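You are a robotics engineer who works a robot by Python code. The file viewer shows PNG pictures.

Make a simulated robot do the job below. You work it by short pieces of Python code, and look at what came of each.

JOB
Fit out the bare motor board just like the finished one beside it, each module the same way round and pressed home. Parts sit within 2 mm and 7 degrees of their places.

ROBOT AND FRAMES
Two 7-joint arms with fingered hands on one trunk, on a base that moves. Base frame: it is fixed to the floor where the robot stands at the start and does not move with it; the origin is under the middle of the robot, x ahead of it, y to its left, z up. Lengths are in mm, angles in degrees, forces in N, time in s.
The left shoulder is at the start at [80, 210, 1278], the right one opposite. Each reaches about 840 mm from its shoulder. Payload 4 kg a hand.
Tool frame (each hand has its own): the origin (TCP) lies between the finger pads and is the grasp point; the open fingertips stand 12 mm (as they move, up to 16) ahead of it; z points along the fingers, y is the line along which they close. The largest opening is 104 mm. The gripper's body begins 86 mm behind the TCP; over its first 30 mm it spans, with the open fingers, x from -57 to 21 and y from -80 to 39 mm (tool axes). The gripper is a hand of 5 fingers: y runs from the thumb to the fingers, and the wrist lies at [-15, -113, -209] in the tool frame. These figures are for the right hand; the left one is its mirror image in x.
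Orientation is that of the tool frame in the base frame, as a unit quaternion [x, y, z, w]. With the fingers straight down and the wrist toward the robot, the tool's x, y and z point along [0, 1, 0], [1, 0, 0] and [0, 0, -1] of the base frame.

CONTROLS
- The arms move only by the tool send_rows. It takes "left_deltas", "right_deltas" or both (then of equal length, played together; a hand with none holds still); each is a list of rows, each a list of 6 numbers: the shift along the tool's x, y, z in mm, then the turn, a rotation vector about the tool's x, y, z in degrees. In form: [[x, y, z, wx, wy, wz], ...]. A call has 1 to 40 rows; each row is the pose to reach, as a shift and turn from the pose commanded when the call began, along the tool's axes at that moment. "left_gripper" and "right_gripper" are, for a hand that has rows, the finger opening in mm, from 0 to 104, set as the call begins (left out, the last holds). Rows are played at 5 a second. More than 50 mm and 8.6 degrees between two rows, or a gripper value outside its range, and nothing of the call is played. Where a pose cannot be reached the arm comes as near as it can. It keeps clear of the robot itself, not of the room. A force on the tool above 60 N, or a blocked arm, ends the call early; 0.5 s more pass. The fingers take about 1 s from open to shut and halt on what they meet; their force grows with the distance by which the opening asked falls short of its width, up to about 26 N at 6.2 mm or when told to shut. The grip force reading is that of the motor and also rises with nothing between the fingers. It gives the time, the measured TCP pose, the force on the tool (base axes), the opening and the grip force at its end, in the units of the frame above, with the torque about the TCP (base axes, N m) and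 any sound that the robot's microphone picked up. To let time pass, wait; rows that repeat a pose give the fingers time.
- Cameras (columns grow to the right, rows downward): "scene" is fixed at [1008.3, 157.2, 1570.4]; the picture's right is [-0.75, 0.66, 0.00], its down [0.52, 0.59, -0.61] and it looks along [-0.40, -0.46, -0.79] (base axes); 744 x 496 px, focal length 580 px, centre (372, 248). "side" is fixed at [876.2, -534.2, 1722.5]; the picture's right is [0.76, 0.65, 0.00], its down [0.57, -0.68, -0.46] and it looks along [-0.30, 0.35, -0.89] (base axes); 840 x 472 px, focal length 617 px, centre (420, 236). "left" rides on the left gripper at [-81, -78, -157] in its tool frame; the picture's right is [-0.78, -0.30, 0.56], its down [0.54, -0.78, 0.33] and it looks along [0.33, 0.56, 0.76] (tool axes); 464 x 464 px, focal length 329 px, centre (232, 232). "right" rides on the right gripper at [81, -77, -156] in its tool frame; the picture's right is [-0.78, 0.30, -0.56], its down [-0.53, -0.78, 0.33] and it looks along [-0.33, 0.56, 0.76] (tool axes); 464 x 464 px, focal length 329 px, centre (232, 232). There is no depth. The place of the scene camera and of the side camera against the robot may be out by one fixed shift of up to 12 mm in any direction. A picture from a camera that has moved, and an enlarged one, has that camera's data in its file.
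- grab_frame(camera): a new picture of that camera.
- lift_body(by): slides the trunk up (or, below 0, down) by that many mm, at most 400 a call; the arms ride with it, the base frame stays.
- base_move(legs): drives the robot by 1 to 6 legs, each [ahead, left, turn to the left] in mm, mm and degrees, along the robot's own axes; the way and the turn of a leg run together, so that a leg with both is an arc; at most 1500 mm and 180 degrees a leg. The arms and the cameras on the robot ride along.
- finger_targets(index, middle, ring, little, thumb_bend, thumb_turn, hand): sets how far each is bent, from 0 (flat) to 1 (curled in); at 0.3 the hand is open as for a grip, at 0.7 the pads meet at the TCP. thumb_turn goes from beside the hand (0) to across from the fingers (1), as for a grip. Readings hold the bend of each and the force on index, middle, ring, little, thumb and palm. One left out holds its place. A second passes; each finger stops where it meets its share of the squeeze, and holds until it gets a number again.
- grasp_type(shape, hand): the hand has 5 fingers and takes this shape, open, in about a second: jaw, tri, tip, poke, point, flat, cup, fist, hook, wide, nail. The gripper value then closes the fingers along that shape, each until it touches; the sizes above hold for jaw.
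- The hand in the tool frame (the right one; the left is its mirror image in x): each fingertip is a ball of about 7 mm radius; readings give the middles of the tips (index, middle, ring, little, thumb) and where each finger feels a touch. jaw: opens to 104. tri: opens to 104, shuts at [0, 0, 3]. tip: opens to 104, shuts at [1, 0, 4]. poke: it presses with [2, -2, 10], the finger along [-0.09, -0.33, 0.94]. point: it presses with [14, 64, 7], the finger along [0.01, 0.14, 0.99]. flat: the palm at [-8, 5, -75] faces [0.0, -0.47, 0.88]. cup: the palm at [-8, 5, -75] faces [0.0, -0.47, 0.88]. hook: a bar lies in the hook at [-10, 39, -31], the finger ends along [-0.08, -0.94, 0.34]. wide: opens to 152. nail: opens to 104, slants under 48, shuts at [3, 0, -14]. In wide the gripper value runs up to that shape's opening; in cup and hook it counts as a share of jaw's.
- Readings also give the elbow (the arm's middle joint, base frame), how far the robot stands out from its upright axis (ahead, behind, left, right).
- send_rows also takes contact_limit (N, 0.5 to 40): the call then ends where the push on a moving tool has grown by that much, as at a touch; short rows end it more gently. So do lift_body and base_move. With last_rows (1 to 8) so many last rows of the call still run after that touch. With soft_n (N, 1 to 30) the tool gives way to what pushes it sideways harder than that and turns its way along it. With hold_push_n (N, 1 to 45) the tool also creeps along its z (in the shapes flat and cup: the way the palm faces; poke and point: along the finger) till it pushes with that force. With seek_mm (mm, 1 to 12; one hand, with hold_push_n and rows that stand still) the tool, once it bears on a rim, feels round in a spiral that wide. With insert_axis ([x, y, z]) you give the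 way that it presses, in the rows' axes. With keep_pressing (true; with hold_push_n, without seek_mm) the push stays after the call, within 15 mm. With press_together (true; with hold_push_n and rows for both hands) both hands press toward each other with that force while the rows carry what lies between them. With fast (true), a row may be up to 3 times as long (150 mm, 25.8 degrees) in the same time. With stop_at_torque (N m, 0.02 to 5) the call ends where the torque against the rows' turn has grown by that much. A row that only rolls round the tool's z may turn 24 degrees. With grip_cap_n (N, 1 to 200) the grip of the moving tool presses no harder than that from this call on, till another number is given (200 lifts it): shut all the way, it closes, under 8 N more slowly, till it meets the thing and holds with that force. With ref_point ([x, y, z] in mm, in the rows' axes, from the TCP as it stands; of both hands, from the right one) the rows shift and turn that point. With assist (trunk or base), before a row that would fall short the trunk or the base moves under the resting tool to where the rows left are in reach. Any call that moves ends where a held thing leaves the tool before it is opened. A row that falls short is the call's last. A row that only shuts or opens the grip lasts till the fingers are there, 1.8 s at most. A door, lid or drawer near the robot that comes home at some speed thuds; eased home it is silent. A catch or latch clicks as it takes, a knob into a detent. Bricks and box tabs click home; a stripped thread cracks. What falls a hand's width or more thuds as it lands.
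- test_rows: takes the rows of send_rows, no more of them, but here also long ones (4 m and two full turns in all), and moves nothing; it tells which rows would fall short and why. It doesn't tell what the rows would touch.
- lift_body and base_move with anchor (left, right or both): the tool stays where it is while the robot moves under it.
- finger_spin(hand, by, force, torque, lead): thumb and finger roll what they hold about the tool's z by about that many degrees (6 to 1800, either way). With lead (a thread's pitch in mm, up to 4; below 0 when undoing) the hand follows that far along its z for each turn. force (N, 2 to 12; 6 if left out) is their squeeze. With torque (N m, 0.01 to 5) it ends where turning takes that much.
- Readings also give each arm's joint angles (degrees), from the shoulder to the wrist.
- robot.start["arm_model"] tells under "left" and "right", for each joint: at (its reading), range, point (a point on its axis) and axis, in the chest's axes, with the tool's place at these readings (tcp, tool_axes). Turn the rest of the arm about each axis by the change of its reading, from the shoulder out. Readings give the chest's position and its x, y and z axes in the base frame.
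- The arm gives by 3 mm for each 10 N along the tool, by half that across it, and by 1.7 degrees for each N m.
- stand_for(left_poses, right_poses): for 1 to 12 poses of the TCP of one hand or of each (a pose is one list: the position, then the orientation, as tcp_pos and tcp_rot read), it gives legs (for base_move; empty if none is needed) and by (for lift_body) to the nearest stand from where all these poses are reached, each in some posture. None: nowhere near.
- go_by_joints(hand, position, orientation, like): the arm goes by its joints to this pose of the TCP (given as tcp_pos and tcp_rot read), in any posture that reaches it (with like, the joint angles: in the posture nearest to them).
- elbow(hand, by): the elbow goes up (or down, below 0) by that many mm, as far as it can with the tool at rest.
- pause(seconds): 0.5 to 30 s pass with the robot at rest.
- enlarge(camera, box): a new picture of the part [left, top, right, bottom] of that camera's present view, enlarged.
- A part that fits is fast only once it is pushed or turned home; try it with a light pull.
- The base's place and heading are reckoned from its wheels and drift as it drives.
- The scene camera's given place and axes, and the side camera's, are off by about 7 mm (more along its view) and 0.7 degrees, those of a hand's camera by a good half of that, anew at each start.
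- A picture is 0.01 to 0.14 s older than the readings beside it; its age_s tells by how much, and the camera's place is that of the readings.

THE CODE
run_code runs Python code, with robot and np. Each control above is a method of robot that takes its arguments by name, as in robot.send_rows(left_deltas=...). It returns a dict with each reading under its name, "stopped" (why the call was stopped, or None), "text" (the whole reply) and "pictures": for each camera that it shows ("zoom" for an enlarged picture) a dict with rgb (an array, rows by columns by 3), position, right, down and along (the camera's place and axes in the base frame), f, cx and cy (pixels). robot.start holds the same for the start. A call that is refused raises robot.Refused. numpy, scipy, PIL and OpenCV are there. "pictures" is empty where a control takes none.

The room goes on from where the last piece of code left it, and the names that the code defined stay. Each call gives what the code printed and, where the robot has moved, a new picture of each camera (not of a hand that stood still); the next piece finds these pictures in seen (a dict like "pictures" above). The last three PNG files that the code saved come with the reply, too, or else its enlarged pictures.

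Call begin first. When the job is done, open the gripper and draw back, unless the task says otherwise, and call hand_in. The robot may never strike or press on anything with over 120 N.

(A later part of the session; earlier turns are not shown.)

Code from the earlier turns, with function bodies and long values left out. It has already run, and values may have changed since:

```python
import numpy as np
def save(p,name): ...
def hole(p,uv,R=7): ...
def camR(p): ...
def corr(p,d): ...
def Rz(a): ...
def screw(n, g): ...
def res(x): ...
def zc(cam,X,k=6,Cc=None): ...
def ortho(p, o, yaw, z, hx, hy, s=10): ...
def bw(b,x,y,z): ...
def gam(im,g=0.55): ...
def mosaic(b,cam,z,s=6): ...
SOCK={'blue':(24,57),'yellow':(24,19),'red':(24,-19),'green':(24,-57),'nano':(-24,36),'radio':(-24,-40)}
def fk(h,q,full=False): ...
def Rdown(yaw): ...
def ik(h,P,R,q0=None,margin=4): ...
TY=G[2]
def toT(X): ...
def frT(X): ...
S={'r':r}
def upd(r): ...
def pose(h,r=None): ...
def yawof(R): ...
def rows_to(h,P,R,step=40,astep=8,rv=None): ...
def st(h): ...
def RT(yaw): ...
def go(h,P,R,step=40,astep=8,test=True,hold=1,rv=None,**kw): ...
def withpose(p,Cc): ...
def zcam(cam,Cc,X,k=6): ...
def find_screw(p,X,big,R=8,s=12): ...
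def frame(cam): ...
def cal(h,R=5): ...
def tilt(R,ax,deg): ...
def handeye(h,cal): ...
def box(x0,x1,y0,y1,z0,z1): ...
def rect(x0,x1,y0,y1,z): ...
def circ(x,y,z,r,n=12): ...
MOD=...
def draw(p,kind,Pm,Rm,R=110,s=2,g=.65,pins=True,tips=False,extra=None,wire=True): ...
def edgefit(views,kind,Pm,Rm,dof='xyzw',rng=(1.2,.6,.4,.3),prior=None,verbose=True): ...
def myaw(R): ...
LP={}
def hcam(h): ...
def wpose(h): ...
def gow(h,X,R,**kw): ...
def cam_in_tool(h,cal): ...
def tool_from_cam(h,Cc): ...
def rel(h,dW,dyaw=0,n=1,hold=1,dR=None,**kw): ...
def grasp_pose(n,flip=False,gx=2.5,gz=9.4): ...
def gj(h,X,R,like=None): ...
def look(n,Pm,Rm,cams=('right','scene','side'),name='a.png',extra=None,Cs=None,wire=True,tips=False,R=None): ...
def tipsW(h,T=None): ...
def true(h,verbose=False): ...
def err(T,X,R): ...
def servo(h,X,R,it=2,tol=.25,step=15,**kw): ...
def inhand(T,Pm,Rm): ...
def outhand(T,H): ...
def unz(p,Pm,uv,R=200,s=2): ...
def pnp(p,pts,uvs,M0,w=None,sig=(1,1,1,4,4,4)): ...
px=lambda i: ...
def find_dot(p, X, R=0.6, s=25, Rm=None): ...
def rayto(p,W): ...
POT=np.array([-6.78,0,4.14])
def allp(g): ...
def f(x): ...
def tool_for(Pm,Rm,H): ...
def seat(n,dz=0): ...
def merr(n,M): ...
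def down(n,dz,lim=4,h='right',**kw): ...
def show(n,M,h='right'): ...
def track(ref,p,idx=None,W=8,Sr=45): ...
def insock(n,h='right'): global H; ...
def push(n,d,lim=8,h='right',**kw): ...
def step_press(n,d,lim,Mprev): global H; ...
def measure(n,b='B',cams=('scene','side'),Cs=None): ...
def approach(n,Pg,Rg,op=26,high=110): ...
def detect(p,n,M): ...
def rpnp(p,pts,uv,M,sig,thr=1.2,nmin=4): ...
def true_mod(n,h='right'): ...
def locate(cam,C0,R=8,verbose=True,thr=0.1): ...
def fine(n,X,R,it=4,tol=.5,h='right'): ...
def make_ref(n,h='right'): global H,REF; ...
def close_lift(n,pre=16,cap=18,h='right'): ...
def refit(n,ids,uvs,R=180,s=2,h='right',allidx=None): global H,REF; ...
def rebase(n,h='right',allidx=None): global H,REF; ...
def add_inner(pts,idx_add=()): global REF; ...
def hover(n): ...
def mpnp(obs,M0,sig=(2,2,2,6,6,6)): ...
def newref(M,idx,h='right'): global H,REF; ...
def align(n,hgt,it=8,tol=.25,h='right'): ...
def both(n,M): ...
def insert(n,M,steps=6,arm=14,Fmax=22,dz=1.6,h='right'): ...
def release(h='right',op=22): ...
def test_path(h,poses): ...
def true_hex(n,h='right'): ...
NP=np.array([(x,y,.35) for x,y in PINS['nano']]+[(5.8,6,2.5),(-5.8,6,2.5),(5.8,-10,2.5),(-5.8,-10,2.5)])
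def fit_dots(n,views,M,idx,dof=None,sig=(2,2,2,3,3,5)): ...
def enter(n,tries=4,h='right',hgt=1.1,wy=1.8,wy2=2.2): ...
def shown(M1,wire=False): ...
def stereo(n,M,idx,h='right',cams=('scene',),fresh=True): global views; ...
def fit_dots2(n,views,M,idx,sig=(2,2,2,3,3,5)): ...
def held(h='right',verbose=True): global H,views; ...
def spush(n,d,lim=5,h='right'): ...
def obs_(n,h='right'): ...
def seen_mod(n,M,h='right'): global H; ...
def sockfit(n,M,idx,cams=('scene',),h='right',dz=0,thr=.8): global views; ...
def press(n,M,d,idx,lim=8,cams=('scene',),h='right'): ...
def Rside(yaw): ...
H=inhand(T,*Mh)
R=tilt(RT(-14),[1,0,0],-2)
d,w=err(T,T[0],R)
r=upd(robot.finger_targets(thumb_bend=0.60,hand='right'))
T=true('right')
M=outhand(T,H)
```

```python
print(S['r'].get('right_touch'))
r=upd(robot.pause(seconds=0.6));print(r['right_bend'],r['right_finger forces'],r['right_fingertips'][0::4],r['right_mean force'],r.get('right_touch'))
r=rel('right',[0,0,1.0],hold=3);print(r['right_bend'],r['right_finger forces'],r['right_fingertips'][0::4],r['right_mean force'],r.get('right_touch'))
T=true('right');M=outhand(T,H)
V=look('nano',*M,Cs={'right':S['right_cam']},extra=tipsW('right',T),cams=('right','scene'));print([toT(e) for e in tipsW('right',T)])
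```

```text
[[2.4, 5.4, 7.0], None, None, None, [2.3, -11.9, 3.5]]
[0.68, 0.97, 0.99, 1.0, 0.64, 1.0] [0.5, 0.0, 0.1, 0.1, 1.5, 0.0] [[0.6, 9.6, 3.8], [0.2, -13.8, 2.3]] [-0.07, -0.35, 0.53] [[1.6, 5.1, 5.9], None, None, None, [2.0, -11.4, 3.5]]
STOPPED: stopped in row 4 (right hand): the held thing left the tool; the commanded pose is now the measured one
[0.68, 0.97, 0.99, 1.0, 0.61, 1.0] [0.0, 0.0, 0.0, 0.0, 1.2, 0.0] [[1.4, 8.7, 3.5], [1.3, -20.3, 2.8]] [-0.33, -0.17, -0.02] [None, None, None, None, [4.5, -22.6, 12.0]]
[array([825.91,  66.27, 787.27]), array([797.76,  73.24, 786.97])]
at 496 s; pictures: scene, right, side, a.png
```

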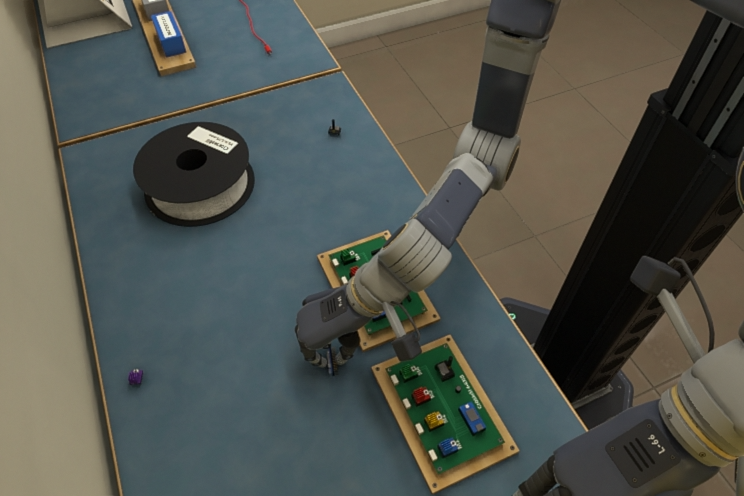

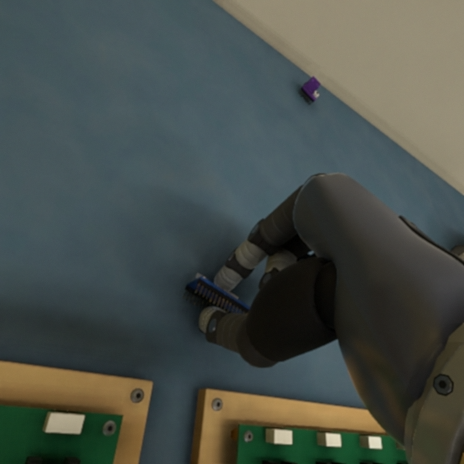

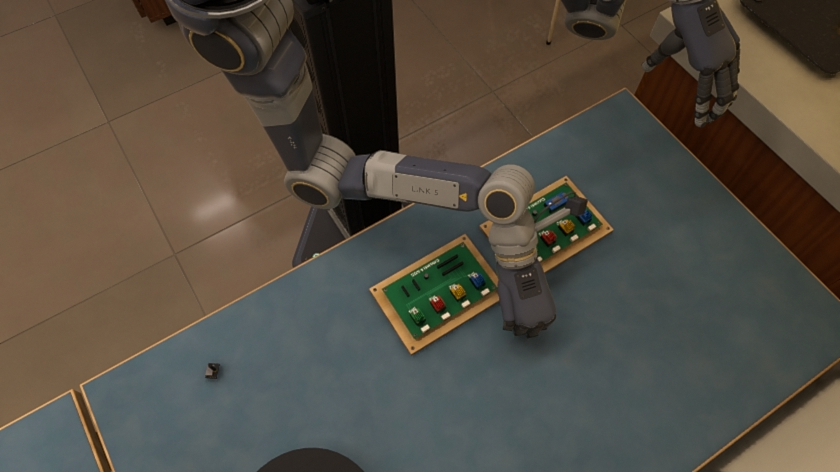

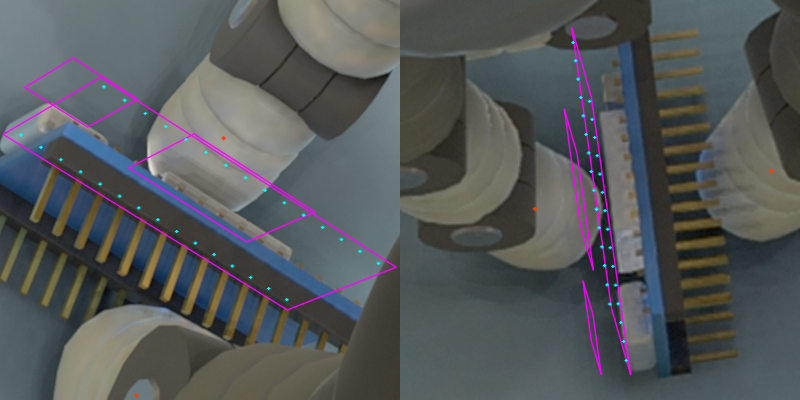

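```python
def fr(r=None):
    r=r or S['r'];print(r['right_bend'],r['right_finger forces'],r['right_fingertips'][0::4],r.get('right_mean force',r['right_force']),r.get('right_touch'),[l for l in r['text'].split('\n') if 'sound' in l])
r=rel('right',[0,0,2.5],hold=3);fr()
r=upd(robot.finger_targets(thumb_bend=0.52,hand='right'));fr()
r=rel('right',[0,0,2.0],hold=2);fr()
r=upd(robot.finger_targets(thumb_bend=0.32,hand='right'));fr()
T=true('right')
V=look('nano',*M,Cs={'right':S['right_cam']},extra=tipsW('right',T),cams=('right','scene'));print([toT(e) for e in tipsW('right',T)])
```

```text
[0.68, 0.97, 0.99, 1.0, 0.6, 1.0] [0.0, 0.0, 0.0, 0.0, 0.0, 0.0] [[1.4, 8.7, 3.5], [0.0, -21.0, 3.8]] [-0.07, 0.22, 0.09] None []
[0.68, 0.97, 0.99, 1.0, 0.55, 1.0] [0.0, 0.1, 0.0, 0.0, 0.1, 0.0] [[1.4, 8.7, 3.5], [-0.8, -30.1, 2.7]] [0.14, 0.17, 0.05] None []
[0.68, 0.97, 0.99, 1.0, 0.55, 1.0] [0.0, 0.1, 0.0, 0.0, 0.0, 0.0] [[1.4, 8.7, 3.5], [-0.8, -30.1, 2.7]] [0.34, -0.05, -0.18] None []
[0.68, 0.97, 0.99, 1.0, 0.43, 1.0] [0.0, 0.0, 0.0, 0.1, 0.0, 0.1] [[1.4, 8.7, 3.5], [-2.3, -38.0, 4.0]] [0.01, 0.06, 0.17] None []
[array([824.46,  65.63, 790.8 ]), array([778.31,  73.42, 788.69])]
at 500 s; pictures: scene, right, side, a.png
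```

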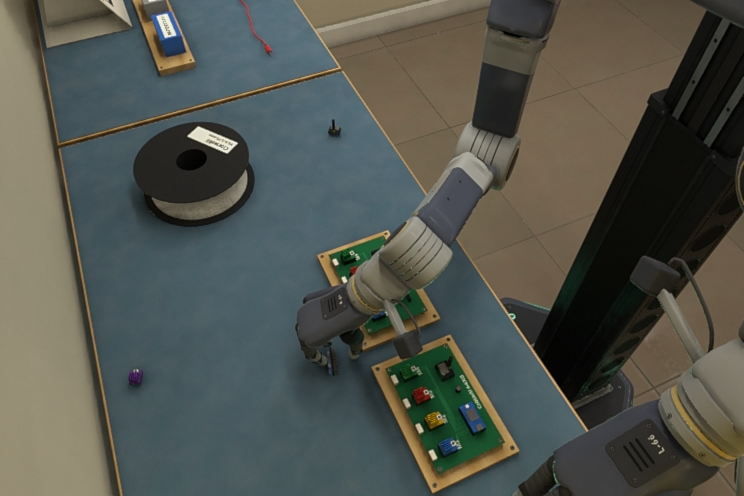

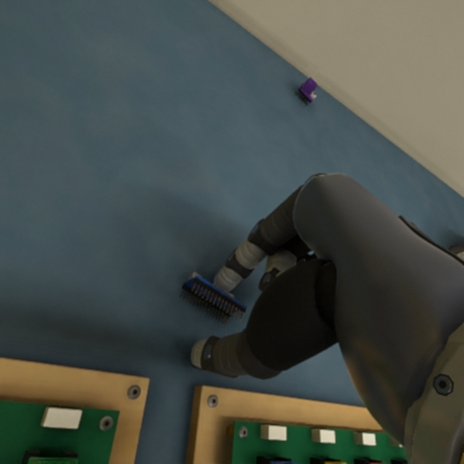

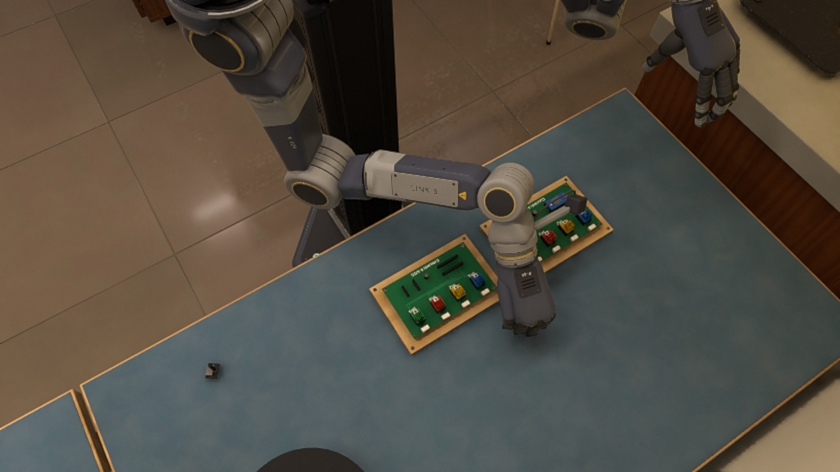

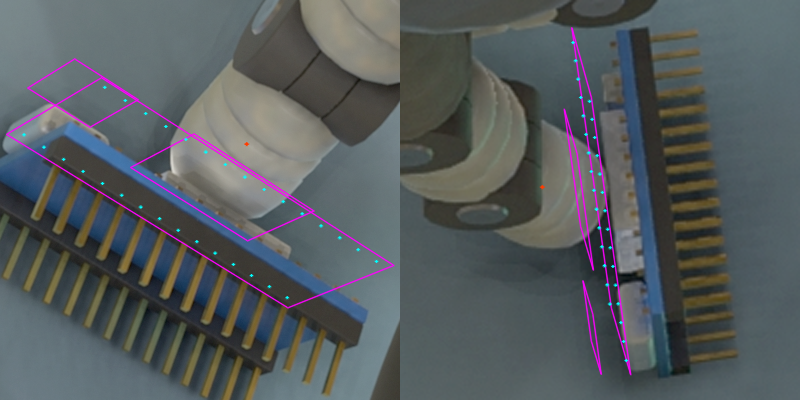

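```python
r=upd(robot.pause(seconds=1.0));fr()
print(NP[[0,14,15,29,30,31,32,33]])
T=true('right');print([toT(e) for e in tipsW('right',T)])
M0=(M[0]+frT([-3,0,-1.3]),M[1])
views=[zcam('right',S['right_cam'],M0[0]),zc('scene',M0[0])]
shown(M0)
```

```text
[0.68, 0.97, 0.99, 1.0, 0.36, 1.0] [0.0, 0.1, 0.0, 0.0, 0.0, 0.0] [[1.4, 8.7, 3.5], [-3.0, -43.0, 4.0]] [0.01, 0.3, -0.31] None []
[[ -7.62 -17.78   0.35]
 [ -7.62  17.78   0.35]
 [  7.62 -17.78   0.35]
 [  7.62  17.78   0.35]
 [  5.8    6.     2.5 ]
 [ -5.8    6.     2.5 ]
 [  5.8  -10.     2.5 ]
 [ -5.8  -10.     2.5 ]]
[array([824.46,  65.62, 790.79]), array([773.29,  73.96, 788.51])]
at 501 s; pictures: scene, right, side, a.png
```

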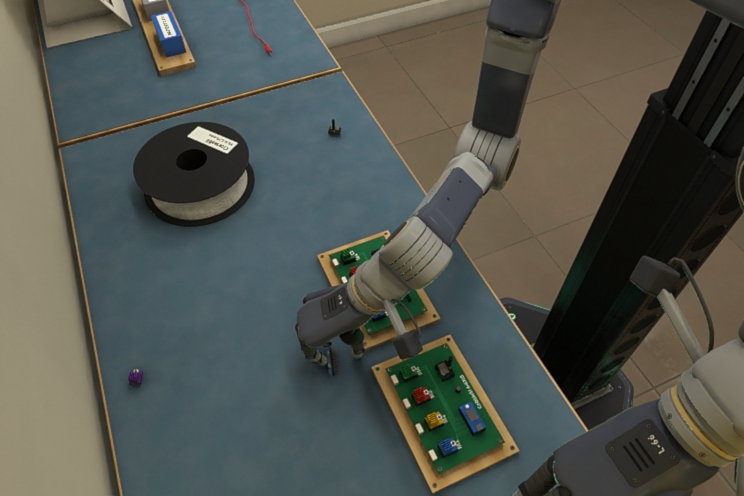

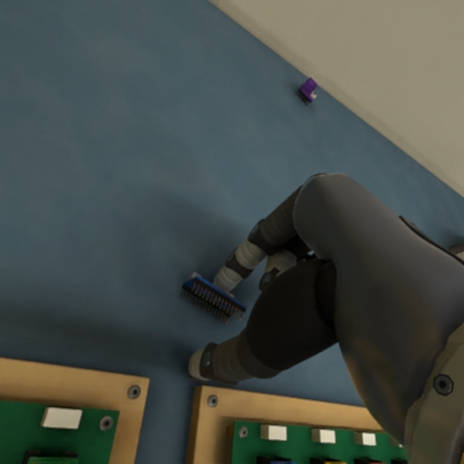

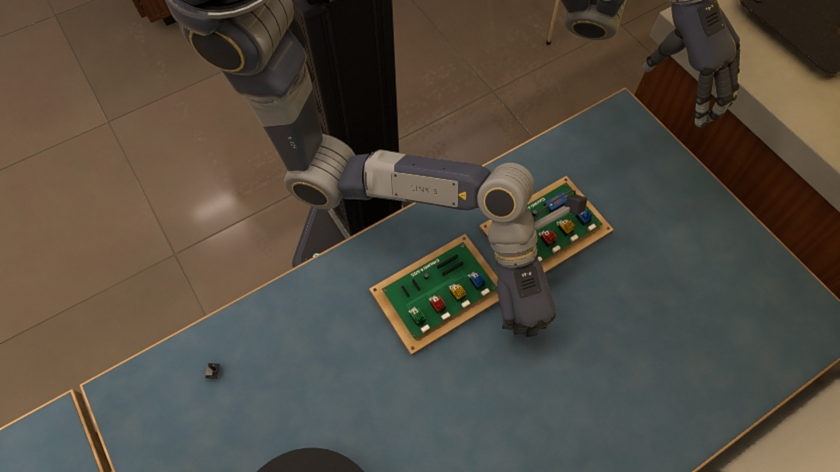

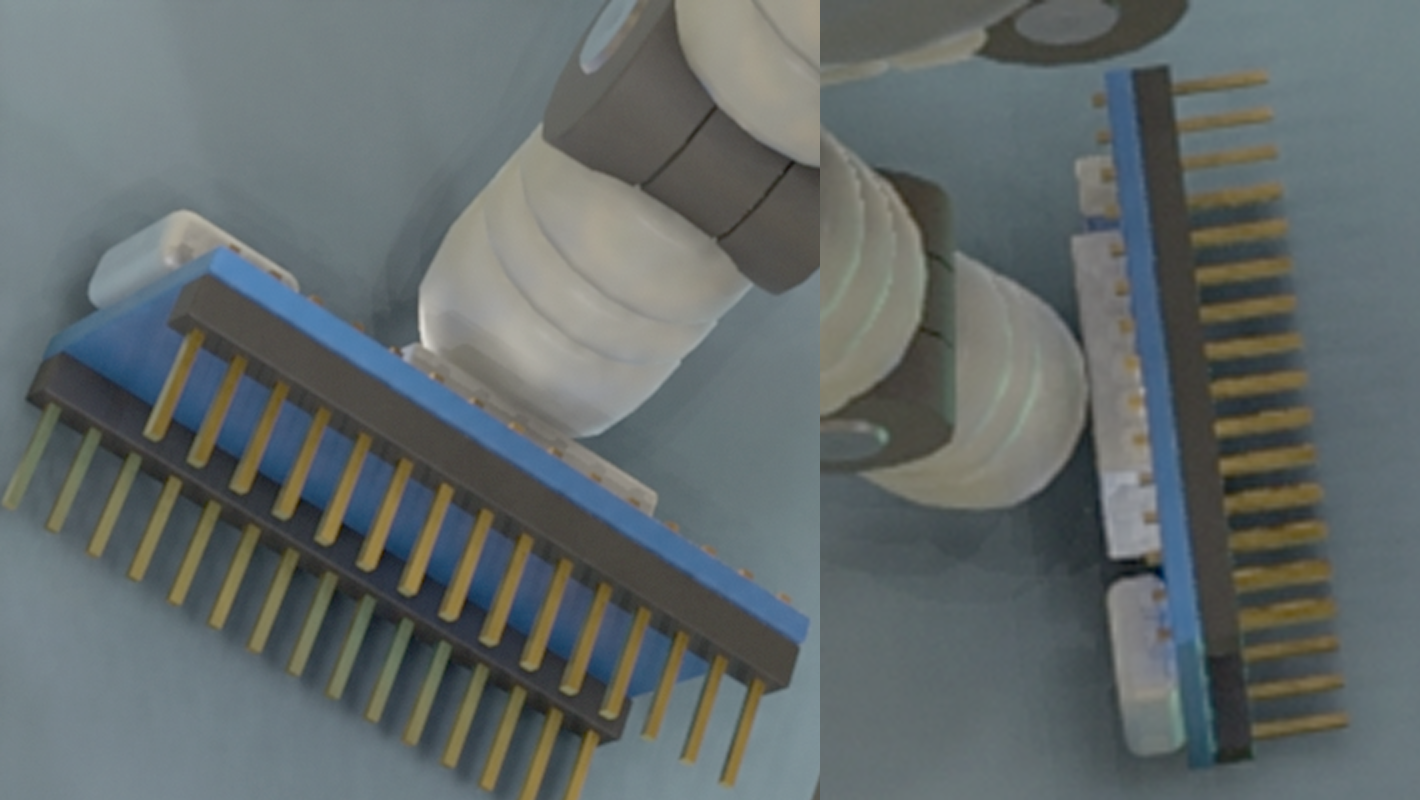

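```python
o1=(views[0],[(-7.62,17.78,-10.05),(-7.62,-17.78,-10.05),(7.62,17.78,-10.05)],unz(views[0],M0[0],[(153,436),(729,783),(11,505)],R=230,s=2))
o2=(views[1],[(-7.62,-17.78,-10.05),(7.62,17.78,-10.05)],unz(views[1],M0[0],[(548,77),(626,720)],R=100,s=4))
Ms=mpnp([o1,o2],M0)
print(toT(Ms[0]),np.array([toT(Ms[1][:,i]) for i in range(3)]))
piv=Ms[0]+Ms[1]@np.array([7.62,0,-10.05]);print('pivot',toT(piv))
for a in [(9,0,0),(9,0,-1.6),(-9,0,0),(-5.8,0,2.5)]: print(a,toT(Ms[0]+Ms[1]@np.array(a)))
shown(Ms,wire=True)
```

```text
mpnp [-0.8   1.32 -0.25] [-2.99 -3.56 -1.04] res [[-0.16 -0.36  0.34 -0.27  0.41]
 [-0.08 -0.01 -0.06 -0.24 -0.36]]
[814.44  70.09 786.31] [[ 0.01 -0.01 -1.  ]
 [ 0.26  0.97 -0.01]
 [ 0.97 -0.26  0.01]]
pivot [804.79  72.66 778.61]
(9, 0, 0) [814.49  70.01 777.31]
(9, 0, -1.6) [812.95  70.43 777.3 ]
(-9, 0, 0) [814.39  70.16 795.31]
(-5.8, 0, 2.5) [816.82  69.48 792.13]
at 501 s; pictures: a.png
```

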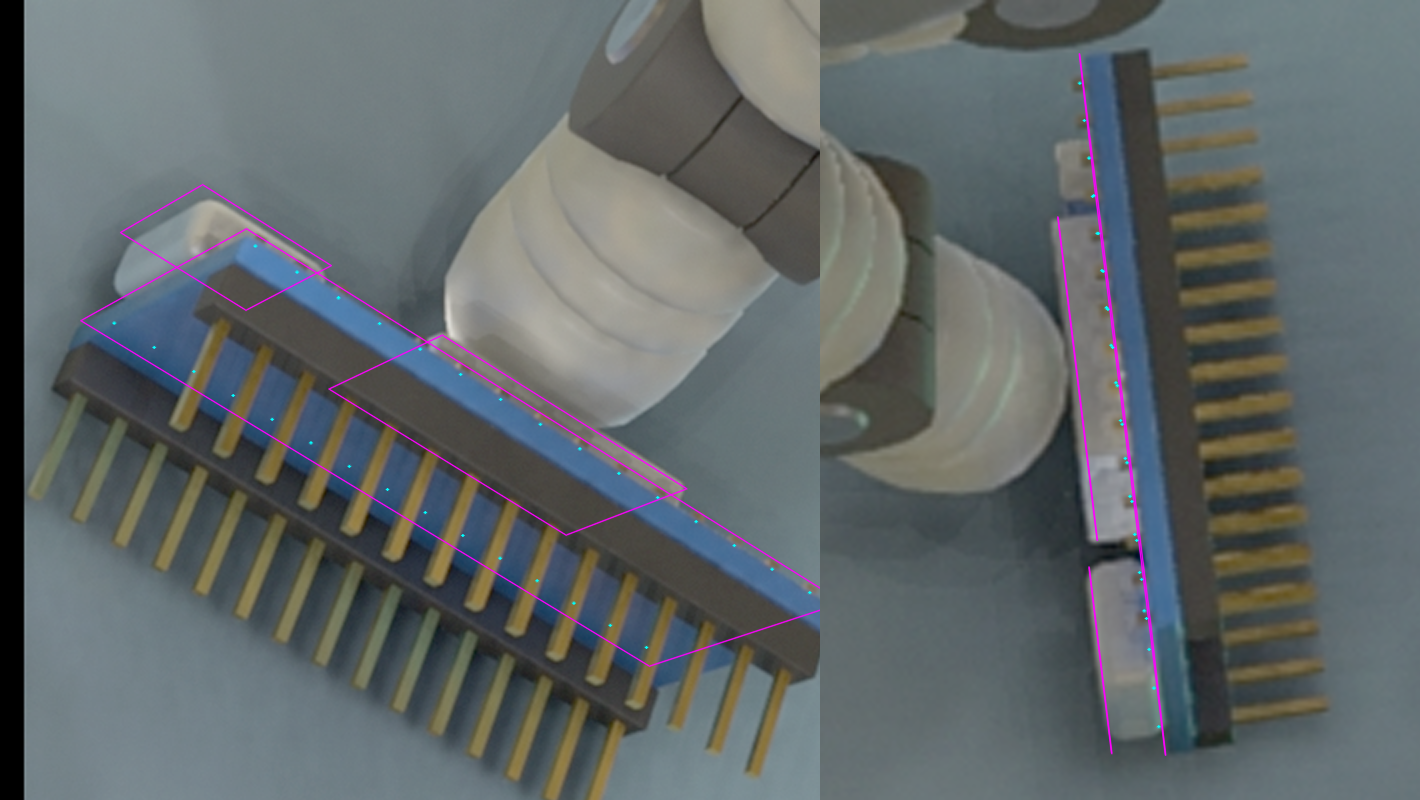

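```python
nrm=Ms[1][:,2].copy();nrm[2]=0;nrm/=np.linalg.norm(nrm);ylong=np.cross([0,0,1],nrm)
piv0=piv.copy();piv0[2]=777.1
def uvw(X): d=X-piv0;return np.array([d@nrm,d[2],d@ylong])
def ball(): return tipsW('right',true('right'))[0]
print(uvw(ball()))
rel('right',nrm*2.5+[0,0,2.5],n=2,hold=1)
it=S['r']['right_fingertips'][0]
rows=[[0,0,0,a,0,0] for a in [3,6,9,12,14,14]]
r=upd(robot.send_rows(right_deltas=rows,ref_point=list(map(float,it))));fr()
T=true('right');print(uvw(tipsW('right',T)[0]),toT(tipsW('right',T)[1]),S['right_n'],S['r']['right_joint angles'])
views=[zcam('right',S['right_cam'],Ms[0]),zc('scene',Ms[0])];shown(Ms,wire=True)
```

```text
[20.82 13.69 -1.64]
[0.68, 0.97, 0.99, 1.0, 0.32, 1.0] [0.0, 0.1, 0.0, 0.0, 0.0, 0.0] [[1.4, 8.7, 3.5], [-4.9, -55.5, 2.7]] [-0.6, 0.1, -0.3] None []
[23.65 17.21 -1.06] [765.03  74.52 808.36] 4 [-35.1, 23.5, 4.2, 83.3, -18.9, -88.2, 43.1]
at 504 s; pictures: scene, right, side, a.png
```

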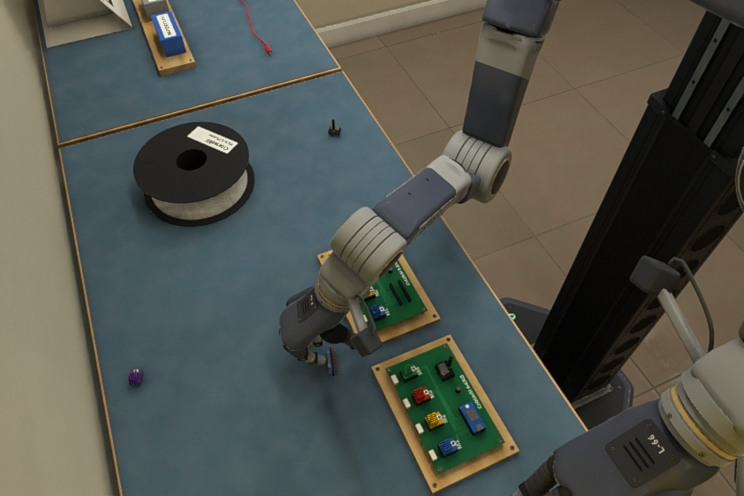

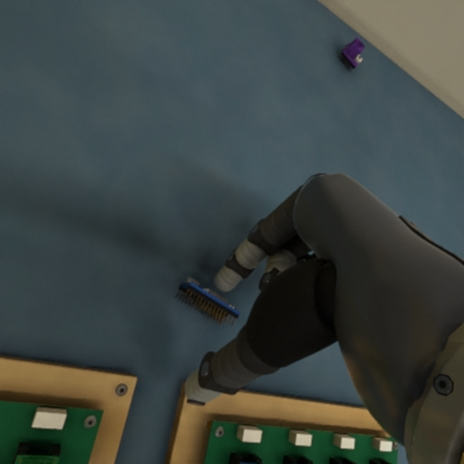

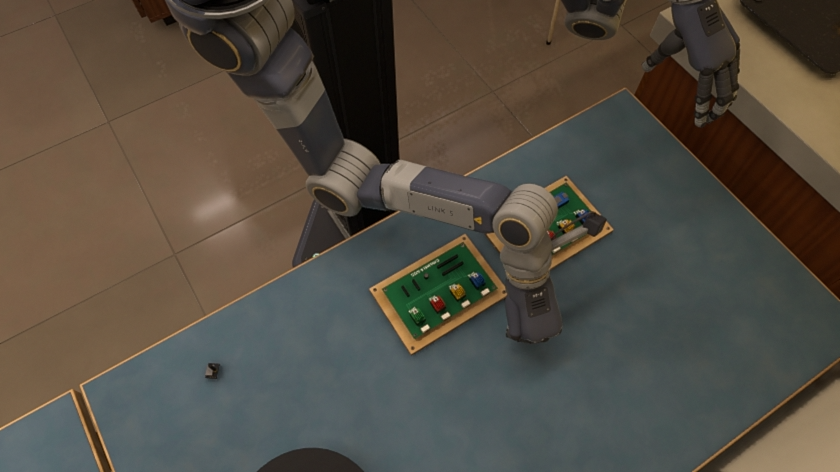

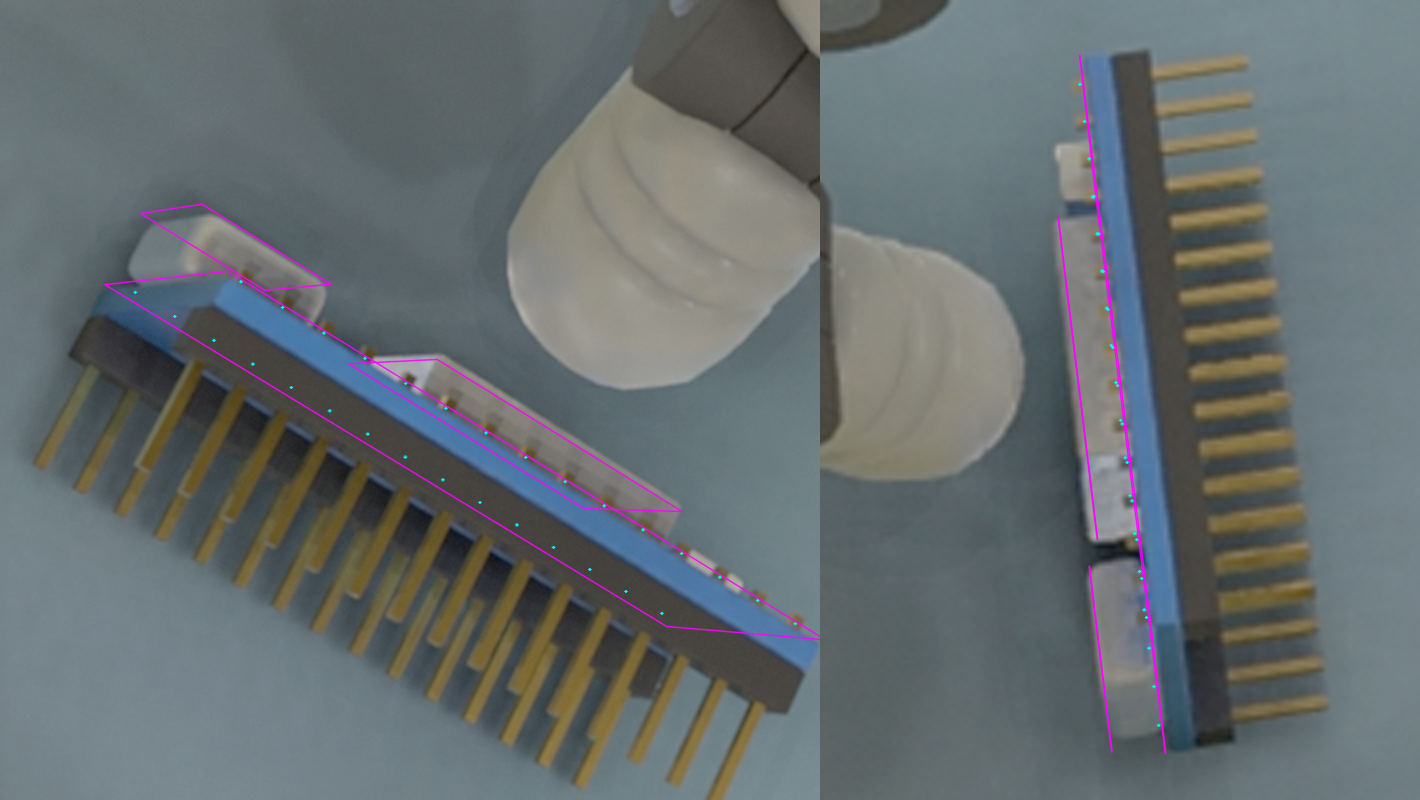

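```python
def fpath(pts,step=1.5,hold=2,**kw):
    c=uvw(ball());p0,R0=pose('right');rows=[];prev=c.copy()
    for q in pts:
        q=np.array([q[0],q[1],q[2] if len(q)>2 else -1.2]);n=max(1,int(np.ceil(np.linalg.norm(q-prev)/step)))
        for i in range(n):
            e=prev+(q-prev)*(i+1)/n-c;d=e[0]*nrm+e[2]*ylong+[0,0,e[1]];rows.append(list(map(float,np.r_[R0.T@d,0,0,0])))
        prev=q
    rows+=[rows[-1]]*hold
    r=upd(robot.send_rows(right_deltas=rows,**kw));fr();print('ball',uvw(ball()),S['right_n']);return r
fpath([(20.7,17.6),(17.0,19.8),(14,21.2)],contact_limit=2.5)
views=[zcam('right',S['right_cam'],Ms[0]),zc('scene',Ms[0])];shown(Ms,wire=True)
```

```text
[0.68, 0.97, 0.99, 1.0, 0.34, 1.0] [0.1, 0.0, 0.0, 0.0, 0.0, 0.0] [[1.4, 8.7, 3.5], [-5.5, -54.5, 2.0]] [-0.04, 0.09, 0.35] None []
  (by readings)
ball [15.06 21.34 -1.61] 3
at 506 s; pictures: scene, right, side, a.png
```

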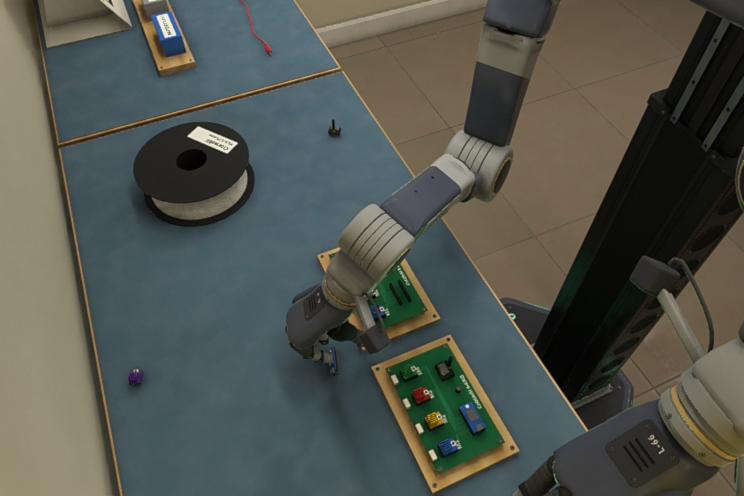

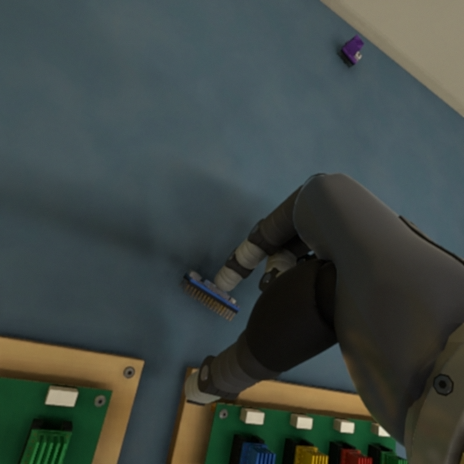

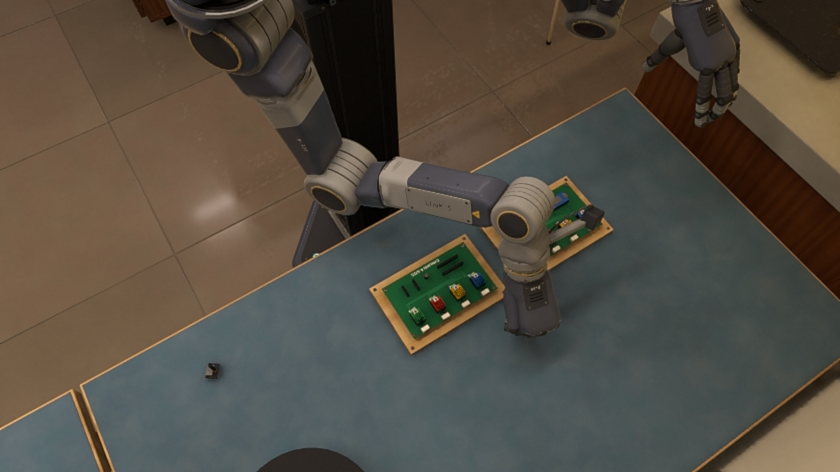

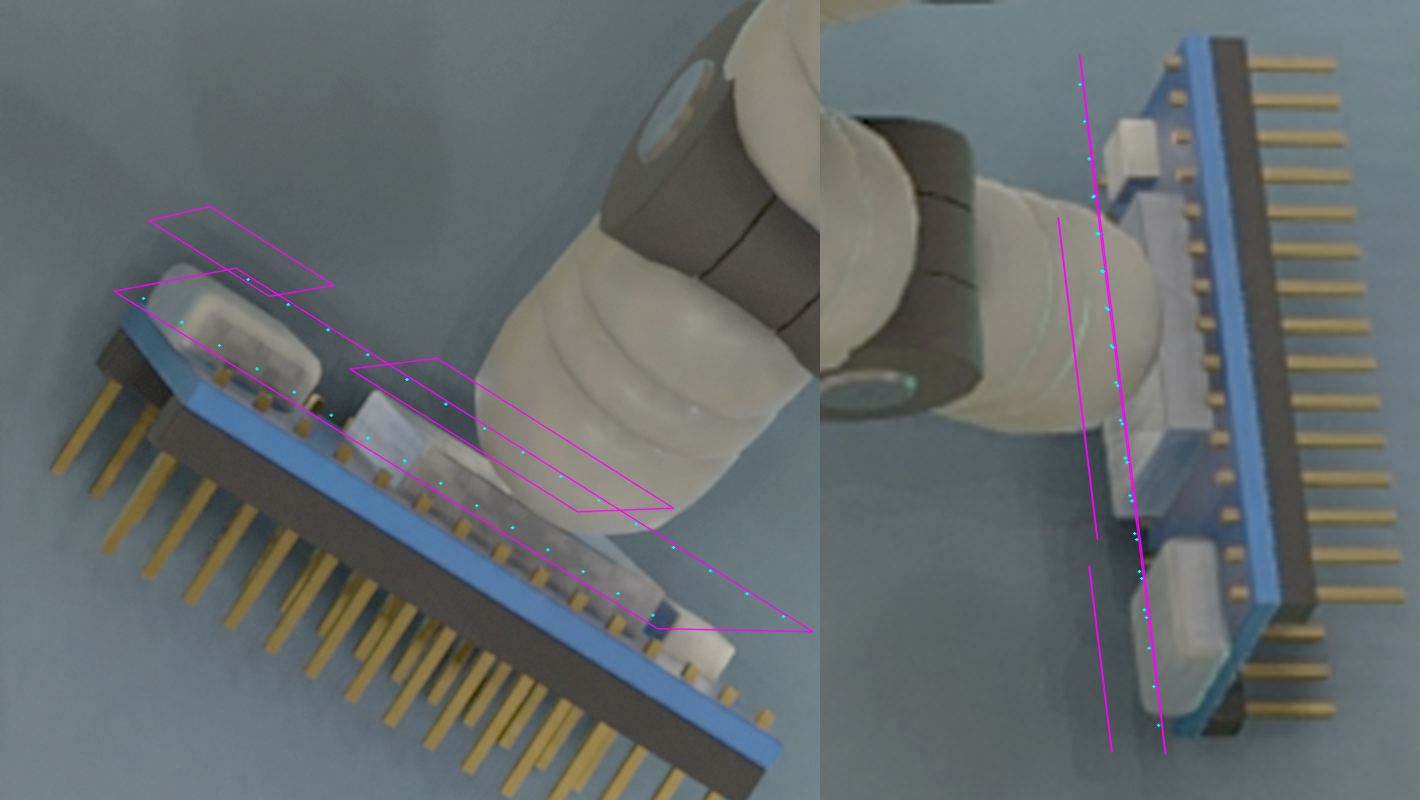

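```python
fpath([(11.0,22.2),(5,22.8),(0.5,22.6)],step=1.2,contact_limit=2.5)
views=[zcam('right',S['right_cam'],Ms[0]+frT([-10,3,0])),zc('scene',Ms[0]+frT([-10,3,0]))];shown((Ms[0]+frT([-10,3,0]),Ms[1]))
```

```text
(by readings)
[0.68, 0.97, 0.99, 1.0, 0.36, 1.0] [0.1, 0.0, 0.1, 0.0, 0.0, 0.0] [[1.4, 8.7, 3.5], [-5.5, -54.5, 2.0]] [0.1, 0.24, 0.03] None []
  (by readings)
ball [ 0.16 21.13 -0.99] 2
at 510 s; pictures: scene, right, side, a.png
```

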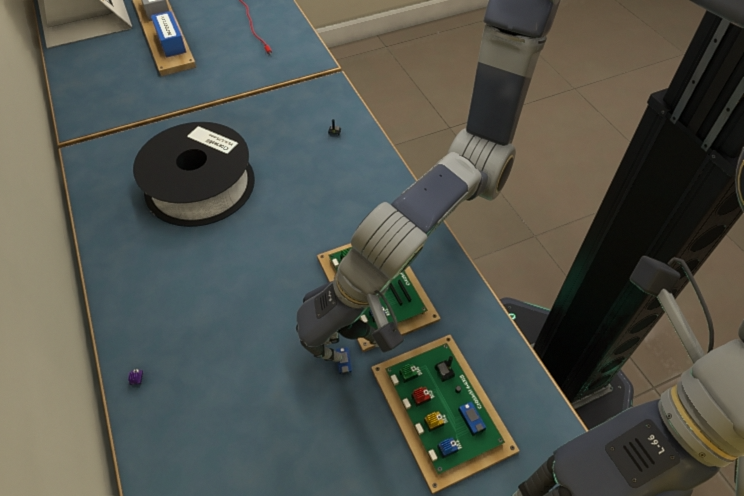

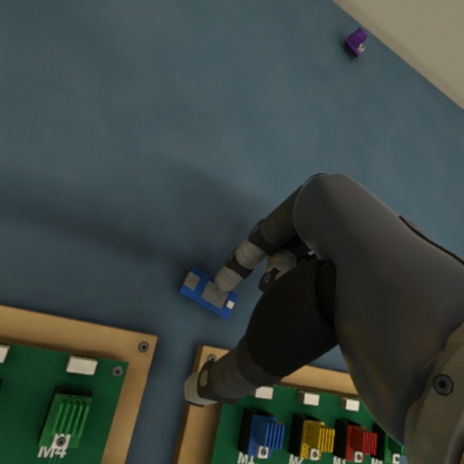

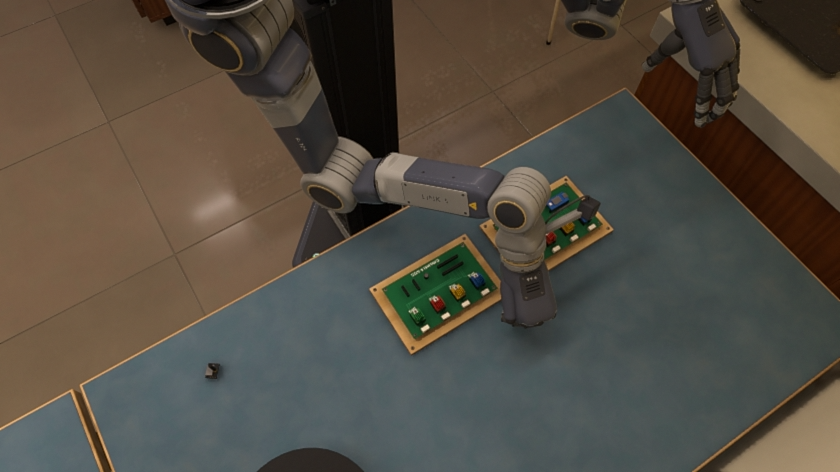

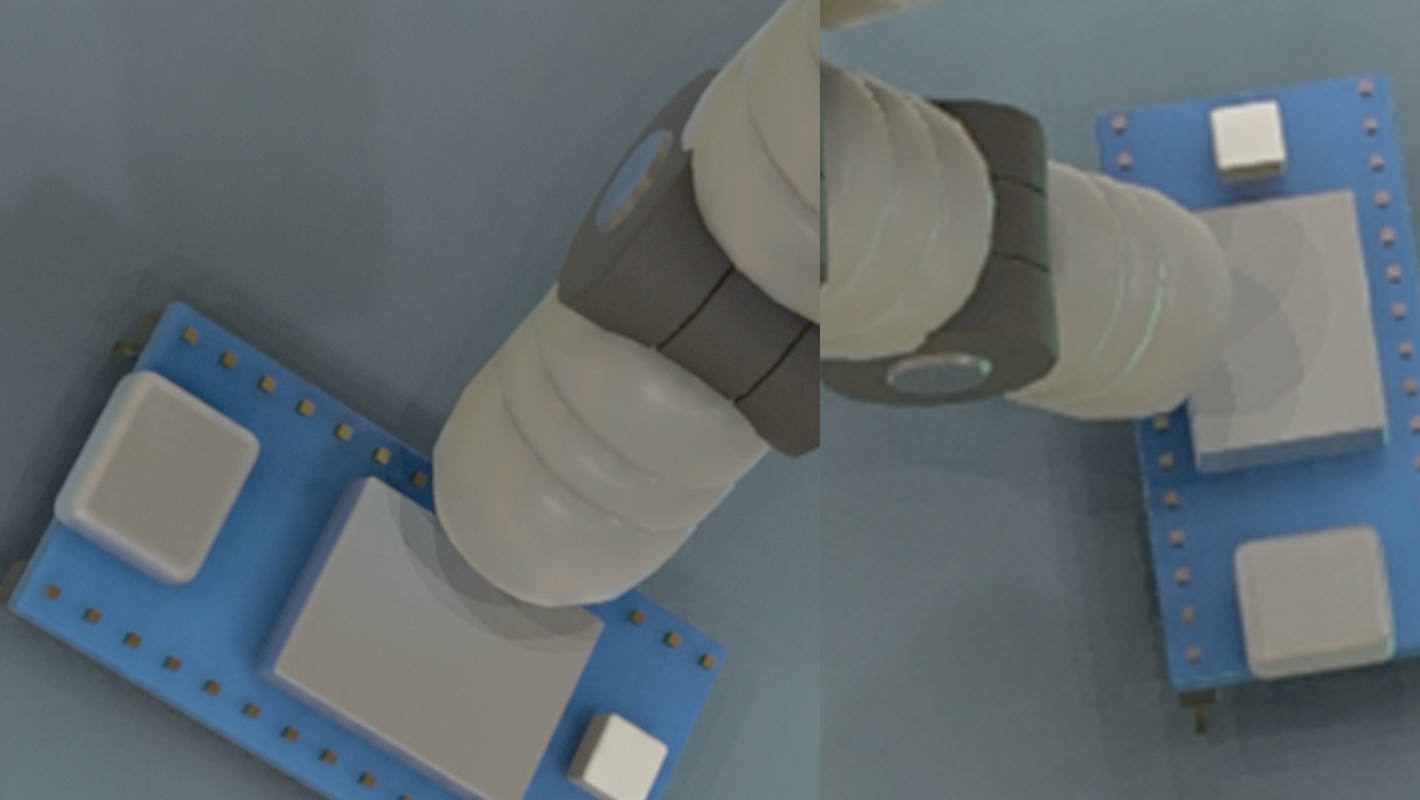

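```python
rel('right',[0,0,12]+nrm*4,n=4,hold=0,contact_limit=4)
r=rel('right',[0,0,90],n=3,hold=1)
gow('right',frT([800,-80,930]),RT(0))
r=upd(robot.grasp_type(shape='poke',hand='right'));fr()
Pn=piv0-nrm*7.62;Pn[2]=786.8;Rn=Rz(TY-15)
views=[zc('scene',Pn),zc('side',Pn)]
Mn=edgefit(views,'nano',Pn,Rn,dof='xyzw',rng=(1.8,1.2,.6,.4,.3));print(toT(Mn[0]),myaw(Mn[1]))
LP['nano']=Mn
save(np.hstack([draw(v,'nano',*Mn,R=110,s=3) for v in views]),'a.png');print(SOCK)
```

```text
[0.69, 0.92, 0.93, 0.93, 1.0, 0.91] [0.1, 0.1, 0.0, 0.0, 0.0, 0.1] [[1.9, 2.9, 4.2], [12.8, 0.1, -37.6]] [0.3, 0.1, -0.2] None []
inliers 320 of 652
[796.67  74.93 786.91] -32.19758148123078
{'blue': (24, 57), 'yellow': (24, 19), 'red': (24, -19), 'green': (24, -57), 'nano': (-24, 36), 'radio': (-24, -40)}
at 515 s; pictures: scene, right, side, a.png
```

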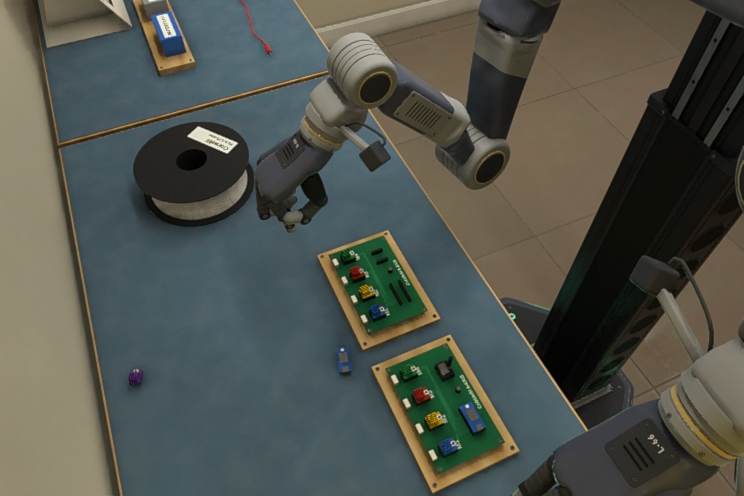

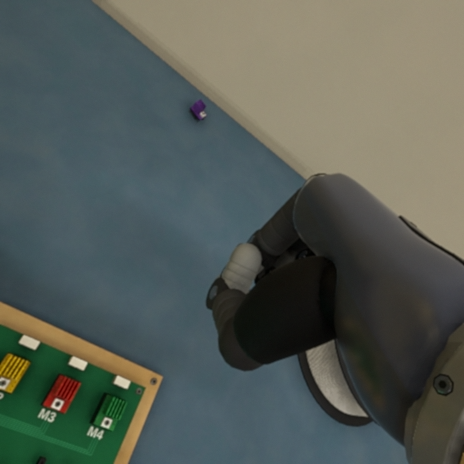

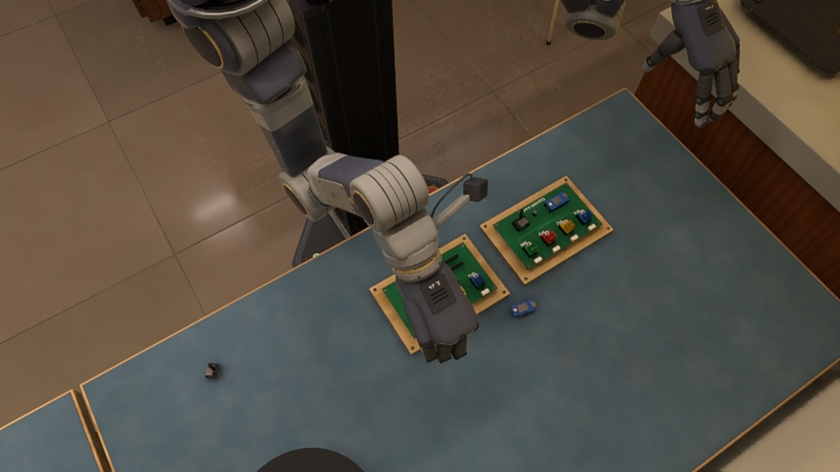

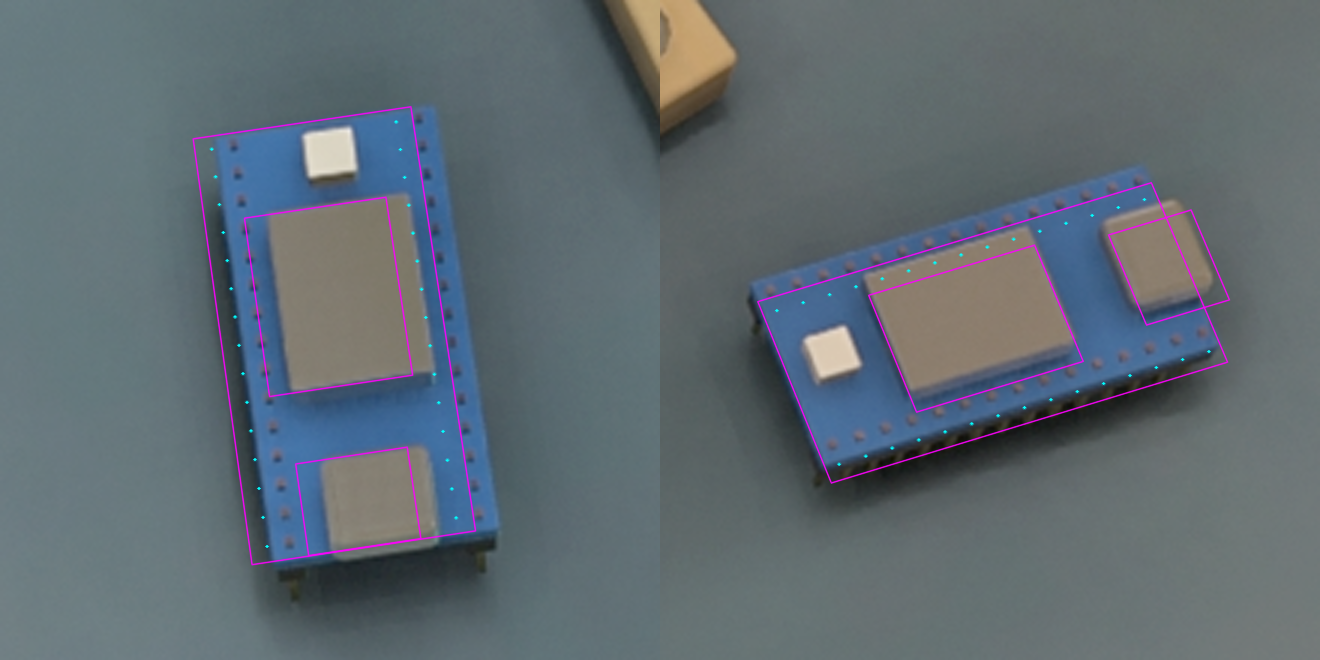

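```python
Mn=edgefit(views,'nano',Mn[0]-nrm*1.8,Mn[1],dof='xyzw',rng=(1.,.6,.4,.3));print(toT(Mn[0]),myaw(Mn[1])-TY)
LP['nano']=Mn
a=np.hstack([draw(v,'nano',*Mn,R=110,s=2) for v in views])
r=upd(robot.pause(seconds=1));fr()
p,R=wpose('right')
z=[zc(c,p+[0,0,25],k=4) for c in ['scene','side']]
save(np.vstack([a,np.hstack([draw(v,'nano',p+[0,0,25],R,R=220,s=1,wire=False) for v in z])]),'a.png')
print(MOD['drv'],POT)
```

```text
inliers 470 of 652
[794.91  75.43 787.03] -15.00815081353274
[0.71, 0.93, 0.95, 0.96, 1.0, 1.0] [0.1, 0.1, 0.0, 0.0, 0.1, 0.0] [[2.6, -1.9, 2.9], [7.3, -3.4, -40.7]] [0.13, 0.12, -0.04] None []
[((-10.16, -7.75, 0), (10.16, -7.75, 0)), ((10.16, -7.75, 0), (10.16, 7.75, 0)), ((10.16, 7.75, 0), (-10.16, 7.75, 0)), ((-10.16, 7.75, 0), (-10.16, -7.75, 0)), ((-2.5, -5.65, 10.7), (9.5, -5.65, 10.7)), ((9.5, -5.65, 10.7), (9.5, 5.65, 10.7)), ((9.5, 5.65, 10.7), (-2.5, 5.65, 10.7)), ((-2.5, 5.65, 10.7), (-2.5, -5.65, 10.7)), ((-10, -3, 2.6), (-4, -3, 2.6)), ((-4, -3, 2.6), (-4, 3, 2.6)), ((-4, 3, 2.6), (-10, 3, 2.6)), ((-10, 3, 2.6), (-10, -3, 2.6))] [-6.78  0.    4.14]
at 516 s; pictures: scene, side, a.png
```

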